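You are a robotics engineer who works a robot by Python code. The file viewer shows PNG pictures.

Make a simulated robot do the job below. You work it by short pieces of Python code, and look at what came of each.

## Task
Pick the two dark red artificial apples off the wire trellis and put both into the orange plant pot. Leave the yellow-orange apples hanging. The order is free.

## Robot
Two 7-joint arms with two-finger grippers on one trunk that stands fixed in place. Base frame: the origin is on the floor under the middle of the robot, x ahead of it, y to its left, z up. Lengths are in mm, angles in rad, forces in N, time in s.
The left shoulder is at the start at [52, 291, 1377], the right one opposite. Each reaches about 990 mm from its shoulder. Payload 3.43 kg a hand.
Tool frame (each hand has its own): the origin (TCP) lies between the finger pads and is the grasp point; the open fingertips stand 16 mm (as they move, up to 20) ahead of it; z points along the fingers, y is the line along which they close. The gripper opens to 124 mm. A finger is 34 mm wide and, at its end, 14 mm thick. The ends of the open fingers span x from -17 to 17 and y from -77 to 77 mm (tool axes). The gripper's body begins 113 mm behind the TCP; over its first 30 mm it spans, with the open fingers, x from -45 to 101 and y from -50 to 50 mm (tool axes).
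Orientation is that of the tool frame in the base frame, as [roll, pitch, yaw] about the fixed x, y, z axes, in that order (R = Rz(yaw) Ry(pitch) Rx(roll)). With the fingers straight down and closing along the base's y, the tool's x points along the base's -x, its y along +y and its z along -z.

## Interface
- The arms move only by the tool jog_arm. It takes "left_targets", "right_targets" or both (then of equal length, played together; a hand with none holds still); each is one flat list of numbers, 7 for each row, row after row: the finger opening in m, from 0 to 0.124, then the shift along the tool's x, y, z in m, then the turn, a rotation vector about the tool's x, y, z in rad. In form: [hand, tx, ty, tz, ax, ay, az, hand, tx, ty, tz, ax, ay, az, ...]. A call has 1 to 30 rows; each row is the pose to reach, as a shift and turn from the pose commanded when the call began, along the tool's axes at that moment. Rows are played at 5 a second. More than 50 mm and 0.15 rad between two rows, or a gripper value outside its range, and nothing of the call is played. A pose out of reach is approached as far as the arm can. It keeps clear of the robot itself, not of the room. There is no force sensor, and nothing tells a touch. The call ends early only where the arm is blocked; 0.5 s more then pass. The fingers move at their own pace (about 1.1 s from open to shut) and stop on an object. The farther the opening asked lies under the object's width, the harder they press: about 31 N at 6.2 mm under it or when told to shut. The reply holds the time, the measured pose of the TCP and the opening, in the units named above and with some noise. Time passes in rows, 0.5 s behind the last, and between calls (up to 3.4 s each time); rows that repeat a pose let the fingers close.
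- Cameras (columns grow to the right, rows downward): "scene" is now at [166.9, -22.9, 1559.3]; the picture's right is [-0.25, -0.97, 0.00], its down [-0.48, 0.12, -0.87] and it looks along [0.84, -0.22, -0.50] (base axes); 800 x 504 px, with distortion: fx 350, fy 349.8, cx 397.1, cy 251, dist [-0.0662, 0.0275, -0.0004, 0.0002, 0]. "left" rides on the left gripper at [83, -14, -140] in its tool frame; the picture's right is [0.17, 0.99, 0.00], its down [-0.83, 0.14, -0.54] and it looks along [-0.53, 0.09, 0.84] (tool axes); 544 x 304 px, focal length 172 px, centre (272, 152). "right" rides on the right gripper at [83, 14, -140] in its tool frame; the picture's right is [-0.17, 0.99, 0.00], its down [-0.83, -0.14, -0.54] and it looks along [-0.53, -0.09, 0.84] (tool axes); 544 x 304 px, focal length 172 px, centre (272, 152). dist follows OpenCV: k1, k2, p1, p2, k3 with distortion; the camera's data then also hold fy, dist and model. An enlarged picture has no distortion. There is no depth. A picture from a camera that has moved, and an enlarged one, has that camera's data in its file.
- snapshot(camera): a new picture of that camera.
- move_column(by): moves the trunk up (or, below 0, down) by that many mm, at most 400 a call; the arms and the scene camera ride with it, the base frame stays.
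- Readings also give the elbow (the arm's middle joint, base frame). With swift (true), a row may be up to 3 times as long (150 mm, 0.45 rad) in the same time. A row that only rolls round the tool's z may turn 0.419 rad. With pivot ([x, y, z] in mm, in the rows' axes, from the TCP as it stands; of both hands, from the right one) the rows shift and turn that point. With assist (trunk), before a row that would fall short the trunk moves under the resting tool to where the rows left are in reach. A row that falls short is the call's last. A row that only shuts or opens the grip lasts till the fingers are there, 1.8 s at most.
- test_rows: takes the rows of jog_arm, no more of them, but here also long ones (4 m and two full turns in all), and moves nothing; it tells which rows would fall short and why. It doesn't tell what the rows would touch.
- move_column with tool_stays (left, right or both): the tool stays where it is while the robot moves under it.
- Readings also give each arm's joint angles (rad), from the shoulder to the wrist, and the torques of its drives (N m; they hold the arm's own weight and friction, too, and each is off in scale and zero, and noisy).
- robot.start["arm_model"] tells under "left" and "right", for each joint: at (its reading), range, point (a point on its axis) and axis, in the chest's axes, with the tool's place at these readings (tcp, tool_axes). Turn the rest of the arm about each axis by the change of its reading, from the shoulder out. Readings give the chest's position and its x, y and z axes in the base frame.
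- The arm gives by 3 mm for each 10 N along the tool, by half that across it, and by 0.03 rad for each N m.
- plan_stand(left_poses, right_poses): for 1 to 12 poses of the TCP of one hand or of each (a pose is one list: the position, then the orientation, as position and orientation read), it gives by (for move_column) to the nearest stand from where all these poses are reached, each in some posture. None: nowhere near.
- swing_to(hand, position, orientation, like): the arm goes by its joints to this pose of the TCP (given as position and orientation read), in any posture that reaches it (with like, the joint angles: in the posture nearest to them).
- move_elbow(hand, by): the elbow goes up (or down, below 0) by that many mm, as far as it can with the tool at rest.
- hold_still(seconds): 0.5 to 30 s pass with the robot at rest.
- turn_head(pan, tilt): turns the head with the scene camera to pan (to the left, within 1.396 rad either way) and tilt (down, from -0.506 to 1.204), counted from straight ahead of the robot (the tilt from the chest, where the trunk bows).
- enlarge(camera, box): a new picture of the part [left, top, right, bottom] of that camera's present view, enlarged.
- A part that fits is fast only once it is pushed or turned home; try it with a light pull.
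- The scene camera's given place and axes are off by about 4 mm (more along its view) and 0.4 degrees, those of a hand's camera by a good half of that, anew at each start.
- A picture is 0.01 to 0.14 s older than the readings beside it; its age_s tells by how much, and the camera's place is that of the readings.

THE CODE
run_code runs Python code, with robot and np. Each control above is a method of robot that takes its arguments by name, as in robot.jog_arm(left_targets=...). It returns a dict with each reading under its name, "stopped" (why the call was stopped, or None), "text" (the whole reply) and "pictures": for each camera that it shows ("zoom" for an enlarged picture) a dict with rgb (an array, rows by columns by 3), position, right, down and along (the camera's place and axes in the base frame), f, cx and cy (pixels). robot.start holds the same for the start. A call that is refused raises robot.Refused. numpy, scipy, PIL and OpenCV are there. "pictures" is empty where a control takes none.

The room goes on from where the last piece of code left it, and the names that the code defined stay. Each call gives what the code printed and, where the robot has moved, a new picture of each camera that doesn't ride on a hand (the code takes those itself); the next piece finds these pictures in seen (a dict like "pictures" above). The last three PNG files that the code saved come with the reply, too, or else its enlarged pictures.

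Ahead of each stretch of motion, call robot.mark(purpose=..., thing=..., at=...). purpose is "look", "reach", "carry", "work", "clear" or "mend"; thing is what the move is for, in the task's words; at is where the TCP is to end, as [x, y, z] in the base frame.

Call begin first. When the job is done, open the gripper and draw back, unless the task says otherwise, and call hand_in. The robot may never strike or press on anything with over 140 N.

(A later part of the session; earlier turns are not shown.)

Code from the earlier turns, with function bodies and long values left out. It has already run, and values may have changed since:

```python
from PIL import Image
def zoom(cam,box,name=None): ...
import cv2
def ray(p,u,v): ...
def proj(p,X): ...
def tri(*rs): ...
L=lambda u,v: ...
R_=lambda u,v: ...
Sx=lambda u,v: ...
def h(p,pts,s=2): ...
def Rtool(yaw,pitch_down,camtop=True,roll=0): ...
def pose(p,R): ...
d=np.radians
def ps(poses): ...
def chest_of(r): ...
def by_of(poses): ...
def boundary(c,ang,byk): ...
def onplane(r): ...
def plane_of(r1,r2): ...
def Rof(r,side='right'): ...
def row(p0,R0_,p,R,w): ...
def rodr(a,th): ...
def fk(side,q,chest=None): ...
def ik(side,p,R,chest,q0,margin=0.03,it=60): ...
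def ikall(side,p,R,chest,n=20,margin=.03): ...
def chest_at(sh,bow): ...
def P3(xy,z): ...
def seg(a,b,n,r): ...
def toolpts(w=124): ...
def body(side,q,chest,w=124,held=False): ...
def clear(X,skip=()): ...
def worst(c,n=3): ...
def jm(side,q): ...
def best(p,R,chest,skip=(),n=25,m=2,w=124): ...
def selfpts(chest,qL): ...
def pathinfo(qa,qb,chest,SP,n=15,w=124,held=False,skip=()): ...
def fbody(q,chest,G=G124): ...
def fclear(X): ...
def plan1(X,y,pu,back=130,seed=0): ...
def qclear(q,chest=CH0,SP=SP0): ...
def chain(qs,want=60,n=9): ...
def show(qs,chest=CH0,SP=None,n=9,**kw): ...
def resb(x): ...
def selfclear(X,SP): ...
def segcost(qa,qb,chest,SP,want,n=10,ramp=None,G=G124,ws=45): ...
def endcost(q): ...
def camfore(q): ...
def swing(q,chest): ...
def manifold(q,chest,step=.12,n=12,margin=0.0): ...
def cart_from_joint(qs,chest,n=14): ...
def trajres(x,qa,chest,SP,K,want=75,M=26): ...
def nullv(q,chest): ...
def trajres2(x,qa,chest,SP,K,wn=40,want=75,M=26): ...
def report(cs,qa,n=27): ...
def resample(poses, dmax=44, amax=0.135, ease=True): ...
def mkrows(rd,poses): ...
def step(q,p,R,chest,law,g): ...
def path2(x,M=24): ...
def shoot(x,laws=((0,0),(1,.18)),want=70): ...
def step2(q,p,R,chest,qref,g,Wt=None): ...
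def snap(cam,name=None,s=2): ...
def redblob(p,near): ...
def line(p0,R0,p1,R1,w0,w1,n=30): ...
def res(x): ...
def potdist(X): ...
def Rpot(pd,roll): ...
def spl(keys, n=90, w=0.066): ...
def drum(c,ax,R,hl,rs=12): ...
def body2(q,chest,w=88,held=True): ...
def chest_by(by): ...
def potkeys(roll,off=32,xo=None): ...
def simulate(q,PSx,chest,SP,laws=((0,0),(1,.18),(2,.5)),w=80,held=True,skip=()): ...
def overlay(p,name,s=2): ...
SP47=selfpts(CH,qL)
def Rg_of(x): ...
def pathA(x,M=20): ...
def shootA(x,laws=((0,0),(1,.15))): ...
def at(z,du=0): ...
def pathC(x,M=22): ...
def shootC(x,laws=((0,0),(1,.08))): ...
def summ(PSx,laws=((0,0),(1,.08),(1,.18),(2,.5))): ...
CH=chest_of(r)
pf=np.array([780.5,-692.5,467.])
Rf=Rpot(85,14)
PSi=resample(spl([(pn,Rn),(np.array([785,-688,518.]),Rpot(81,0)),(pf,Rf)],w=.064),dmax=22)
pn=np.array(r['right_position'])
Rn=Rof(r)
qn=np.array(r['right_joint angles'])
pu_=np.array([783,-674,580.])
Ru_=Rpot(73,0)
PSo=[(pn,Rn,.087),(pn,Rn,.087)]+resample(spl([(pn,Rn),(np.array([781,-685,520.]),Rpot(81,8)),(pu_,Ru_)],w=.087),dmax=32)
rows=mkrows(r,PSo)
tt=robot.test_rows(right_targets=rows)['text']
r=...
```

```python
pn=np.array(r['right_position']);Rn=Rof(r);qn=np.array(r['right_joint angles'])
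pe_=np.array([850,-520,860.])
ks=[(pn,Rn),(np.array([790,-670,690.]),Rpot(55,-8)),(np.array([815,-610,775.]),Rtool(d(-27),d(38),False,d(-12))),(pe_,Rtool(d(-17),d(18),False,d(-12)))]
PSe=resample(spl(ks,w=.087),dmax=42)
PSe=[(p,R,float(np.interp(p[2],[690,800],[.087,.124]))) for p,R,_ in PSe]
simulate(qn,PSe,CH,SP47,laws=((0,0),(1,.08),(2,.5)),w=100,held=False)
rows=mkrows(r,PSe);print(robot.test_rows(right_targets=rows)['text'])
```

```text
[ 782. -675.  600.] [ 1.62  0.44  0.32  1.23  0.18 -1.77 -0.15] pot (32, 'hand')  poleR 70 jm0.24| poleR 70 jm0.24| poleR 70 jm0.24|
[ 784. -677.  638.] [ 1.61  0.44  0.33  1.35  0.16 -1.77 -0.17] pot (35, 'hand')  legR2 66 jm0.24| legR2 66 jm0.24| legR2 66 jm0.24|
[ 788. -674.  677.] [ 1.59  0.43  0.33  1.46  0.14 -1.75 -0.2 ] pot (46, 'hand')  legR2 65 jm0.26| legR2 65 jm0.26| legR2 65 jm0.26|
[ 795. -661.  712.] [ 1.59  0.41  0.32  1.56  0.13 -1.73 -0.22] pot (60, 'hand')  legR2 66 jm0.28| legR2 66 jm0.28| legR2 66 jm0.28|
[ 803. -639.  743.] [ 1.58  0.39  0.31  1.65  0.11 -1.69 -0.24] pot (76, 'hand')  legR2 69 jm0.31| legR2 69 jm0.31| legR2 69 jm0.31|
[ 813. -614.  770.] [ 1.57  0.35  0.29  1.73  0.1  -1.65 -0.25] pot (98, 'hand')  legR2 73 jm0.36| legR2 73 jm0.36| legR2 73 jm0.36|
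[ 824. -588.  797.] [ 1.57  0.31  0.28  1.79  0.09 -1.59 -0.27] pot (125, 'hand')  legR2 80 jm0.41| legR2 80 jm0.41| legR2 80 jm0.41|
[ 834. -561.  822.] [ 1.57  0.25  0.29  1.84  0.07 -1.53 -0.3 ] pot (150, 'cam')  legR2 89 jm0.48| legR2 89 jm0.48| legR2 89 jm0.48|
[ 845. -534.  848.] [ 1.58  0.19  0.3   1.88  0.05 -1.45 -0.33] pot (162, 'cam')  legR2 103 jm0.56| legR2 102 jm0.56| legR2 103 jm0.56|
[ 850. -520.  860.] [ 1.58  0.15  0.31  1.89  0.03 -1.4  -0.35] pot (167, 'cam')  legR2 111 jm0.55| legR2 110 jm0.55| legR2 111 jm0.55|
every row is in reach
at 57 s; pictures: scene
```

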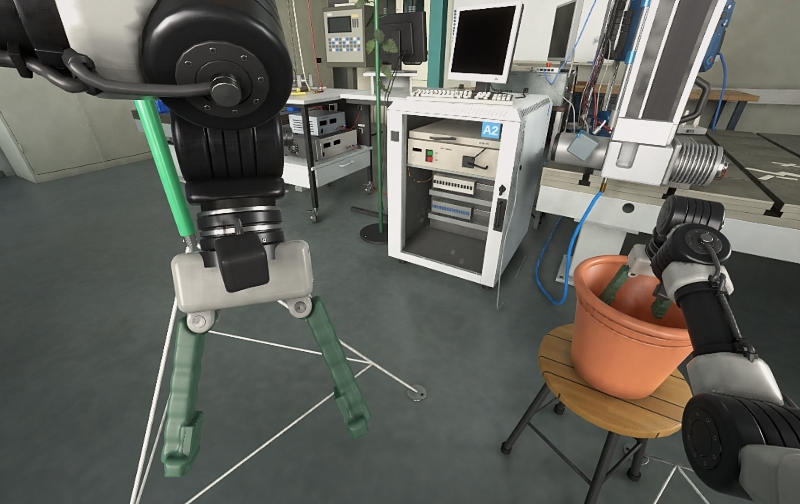

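```python
robot.mark(purpose='clear',thing='orange plant pot',at=[float(v) for v in pe_])
r=robot.jog_arm(right_targets=rows);print(r['text'])
PF=robot.snapshot(camera='scene')['pictures']['scene'];overlay(PF,'a.png')
HL2=snap('left');im=cv2.resize(HL2['rgb'].copy(),None,fx=2,fy=2,interpolation=cv2.INTER_CUBIC)
for X in([340,-7,0],[328,-167,184],[589,-776,221],[1079,252,695],[1098,-299,12]):
    uv=proj(HL2,np.array(X,float))[0];cv2.circle(im,(int(uv[0]*2),int(uv[1]*2)),8,(255,0,255),1)
Image.fromarray(im).save('b.png')
```

```text
time: 59.8
left_position: [528.6, 37.5, 774.4]
left_orientation: [-3.139, -0.45, -3.142]
left_width: 124.1
left_joint angles: [2.958, 0.063, -1.843, 1.527, -1.466, 1.016, 2.944]
left_joint torques: [22.48, 2.65, 7.51, -5.29, -0.29, 0.32, 0.21]
left_elbow: [502.4, 285.1, 1092.6]
right_position: [850.3, -518.8, 859.1]
right_orientation: [-2.562, 1.196, -2.822]
right_width: 123.3
right_joint angles: [1.581, 0.147, 0.307, 1.895, 0.033, -1.4, -0.356]
right_joint torques: [28.93, 7.96, -1.28, 5.8, -0.01, 1.73, -0.11]
right_elbow: [454.0, -353.7, 635.6]
right joints allow a turn about the tool's z of: [2.967, -4.712]
trunk travel left (down, up): [-55.0, 536.0]
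chest position: [157.4, 0.9, 906.2]
chest axes: [[0.6796, 0.0001, -0.7336], [0.0, 1.0, 0.0001], [0.7336, -0.0001, 0.6796]]
head pan, tilt: [-0.253, 0.518]
at 60 s; pictures: scene, a.png, b.png
```

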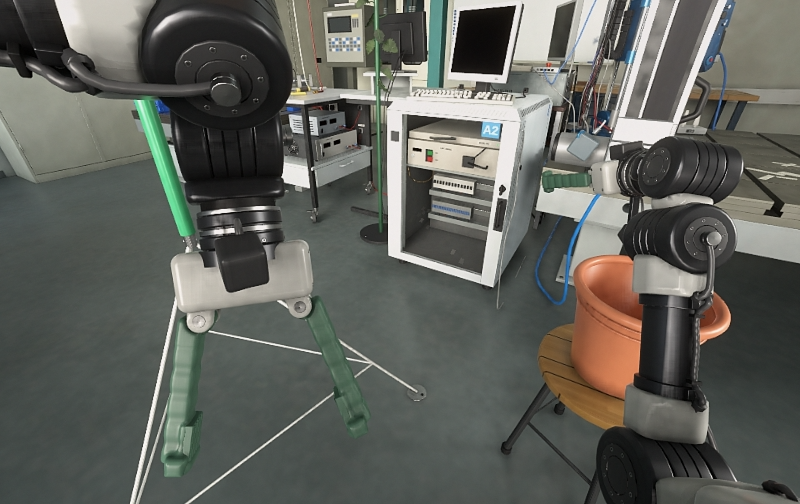

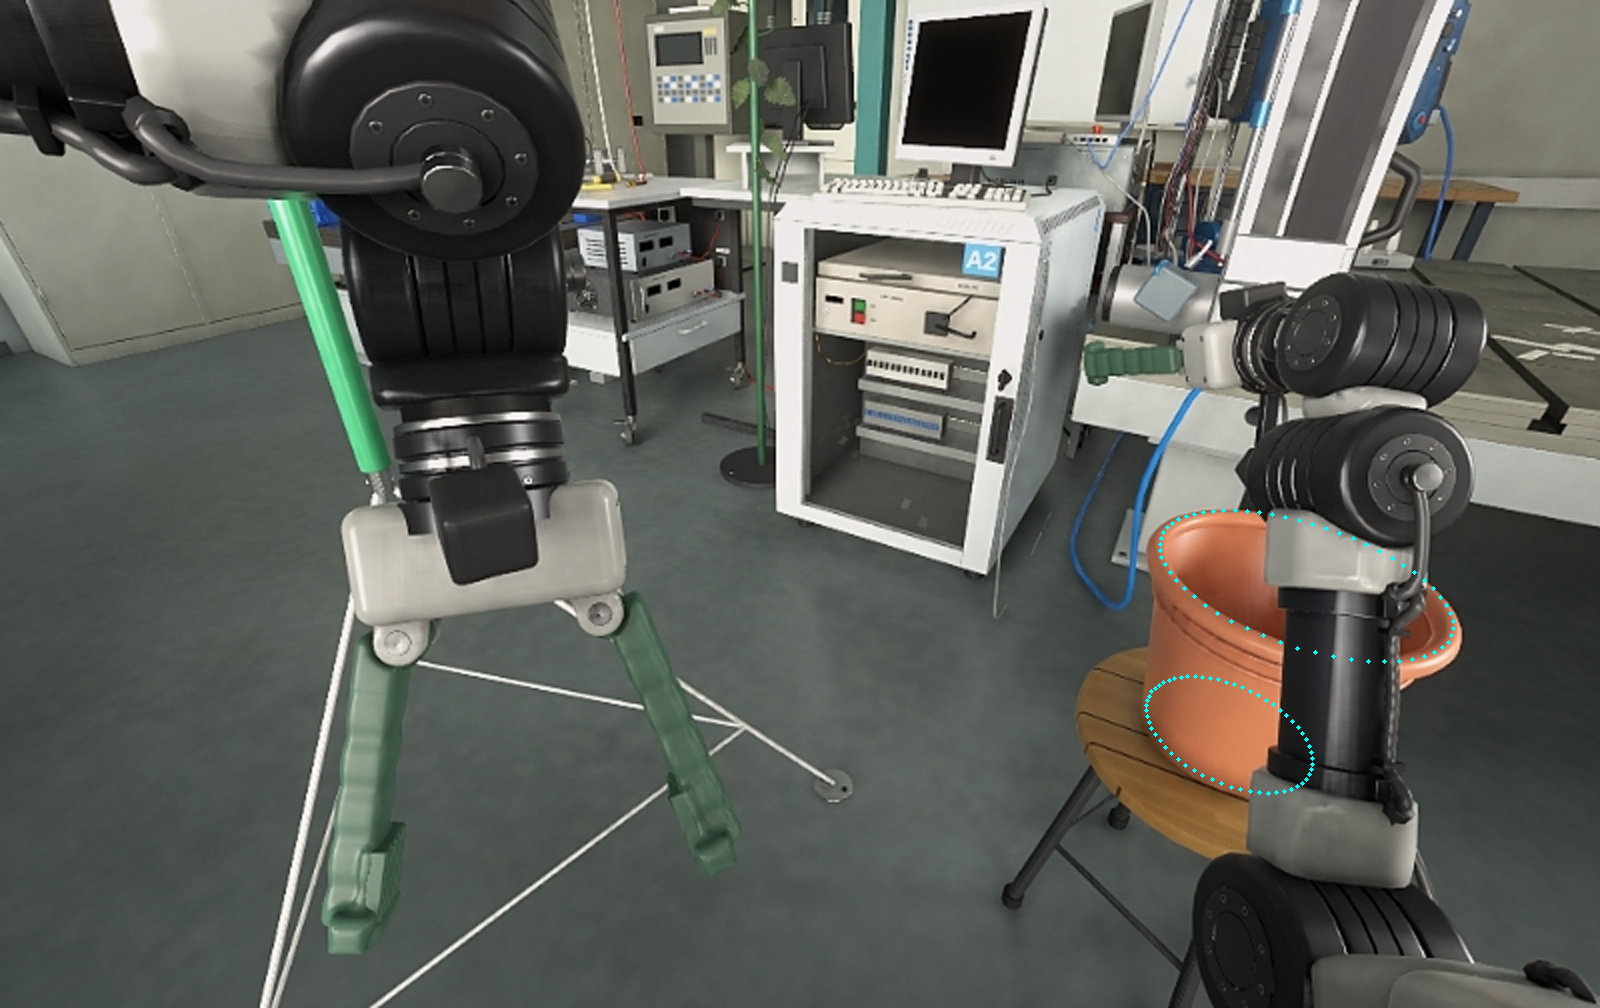

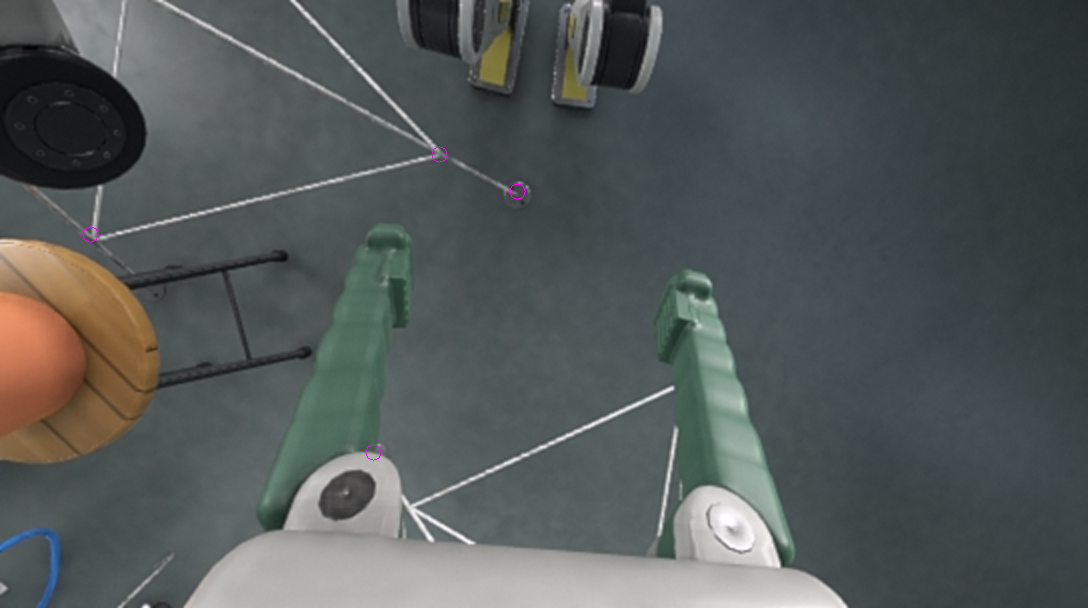

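Request:
hand_in()

```text
Handed in.
```

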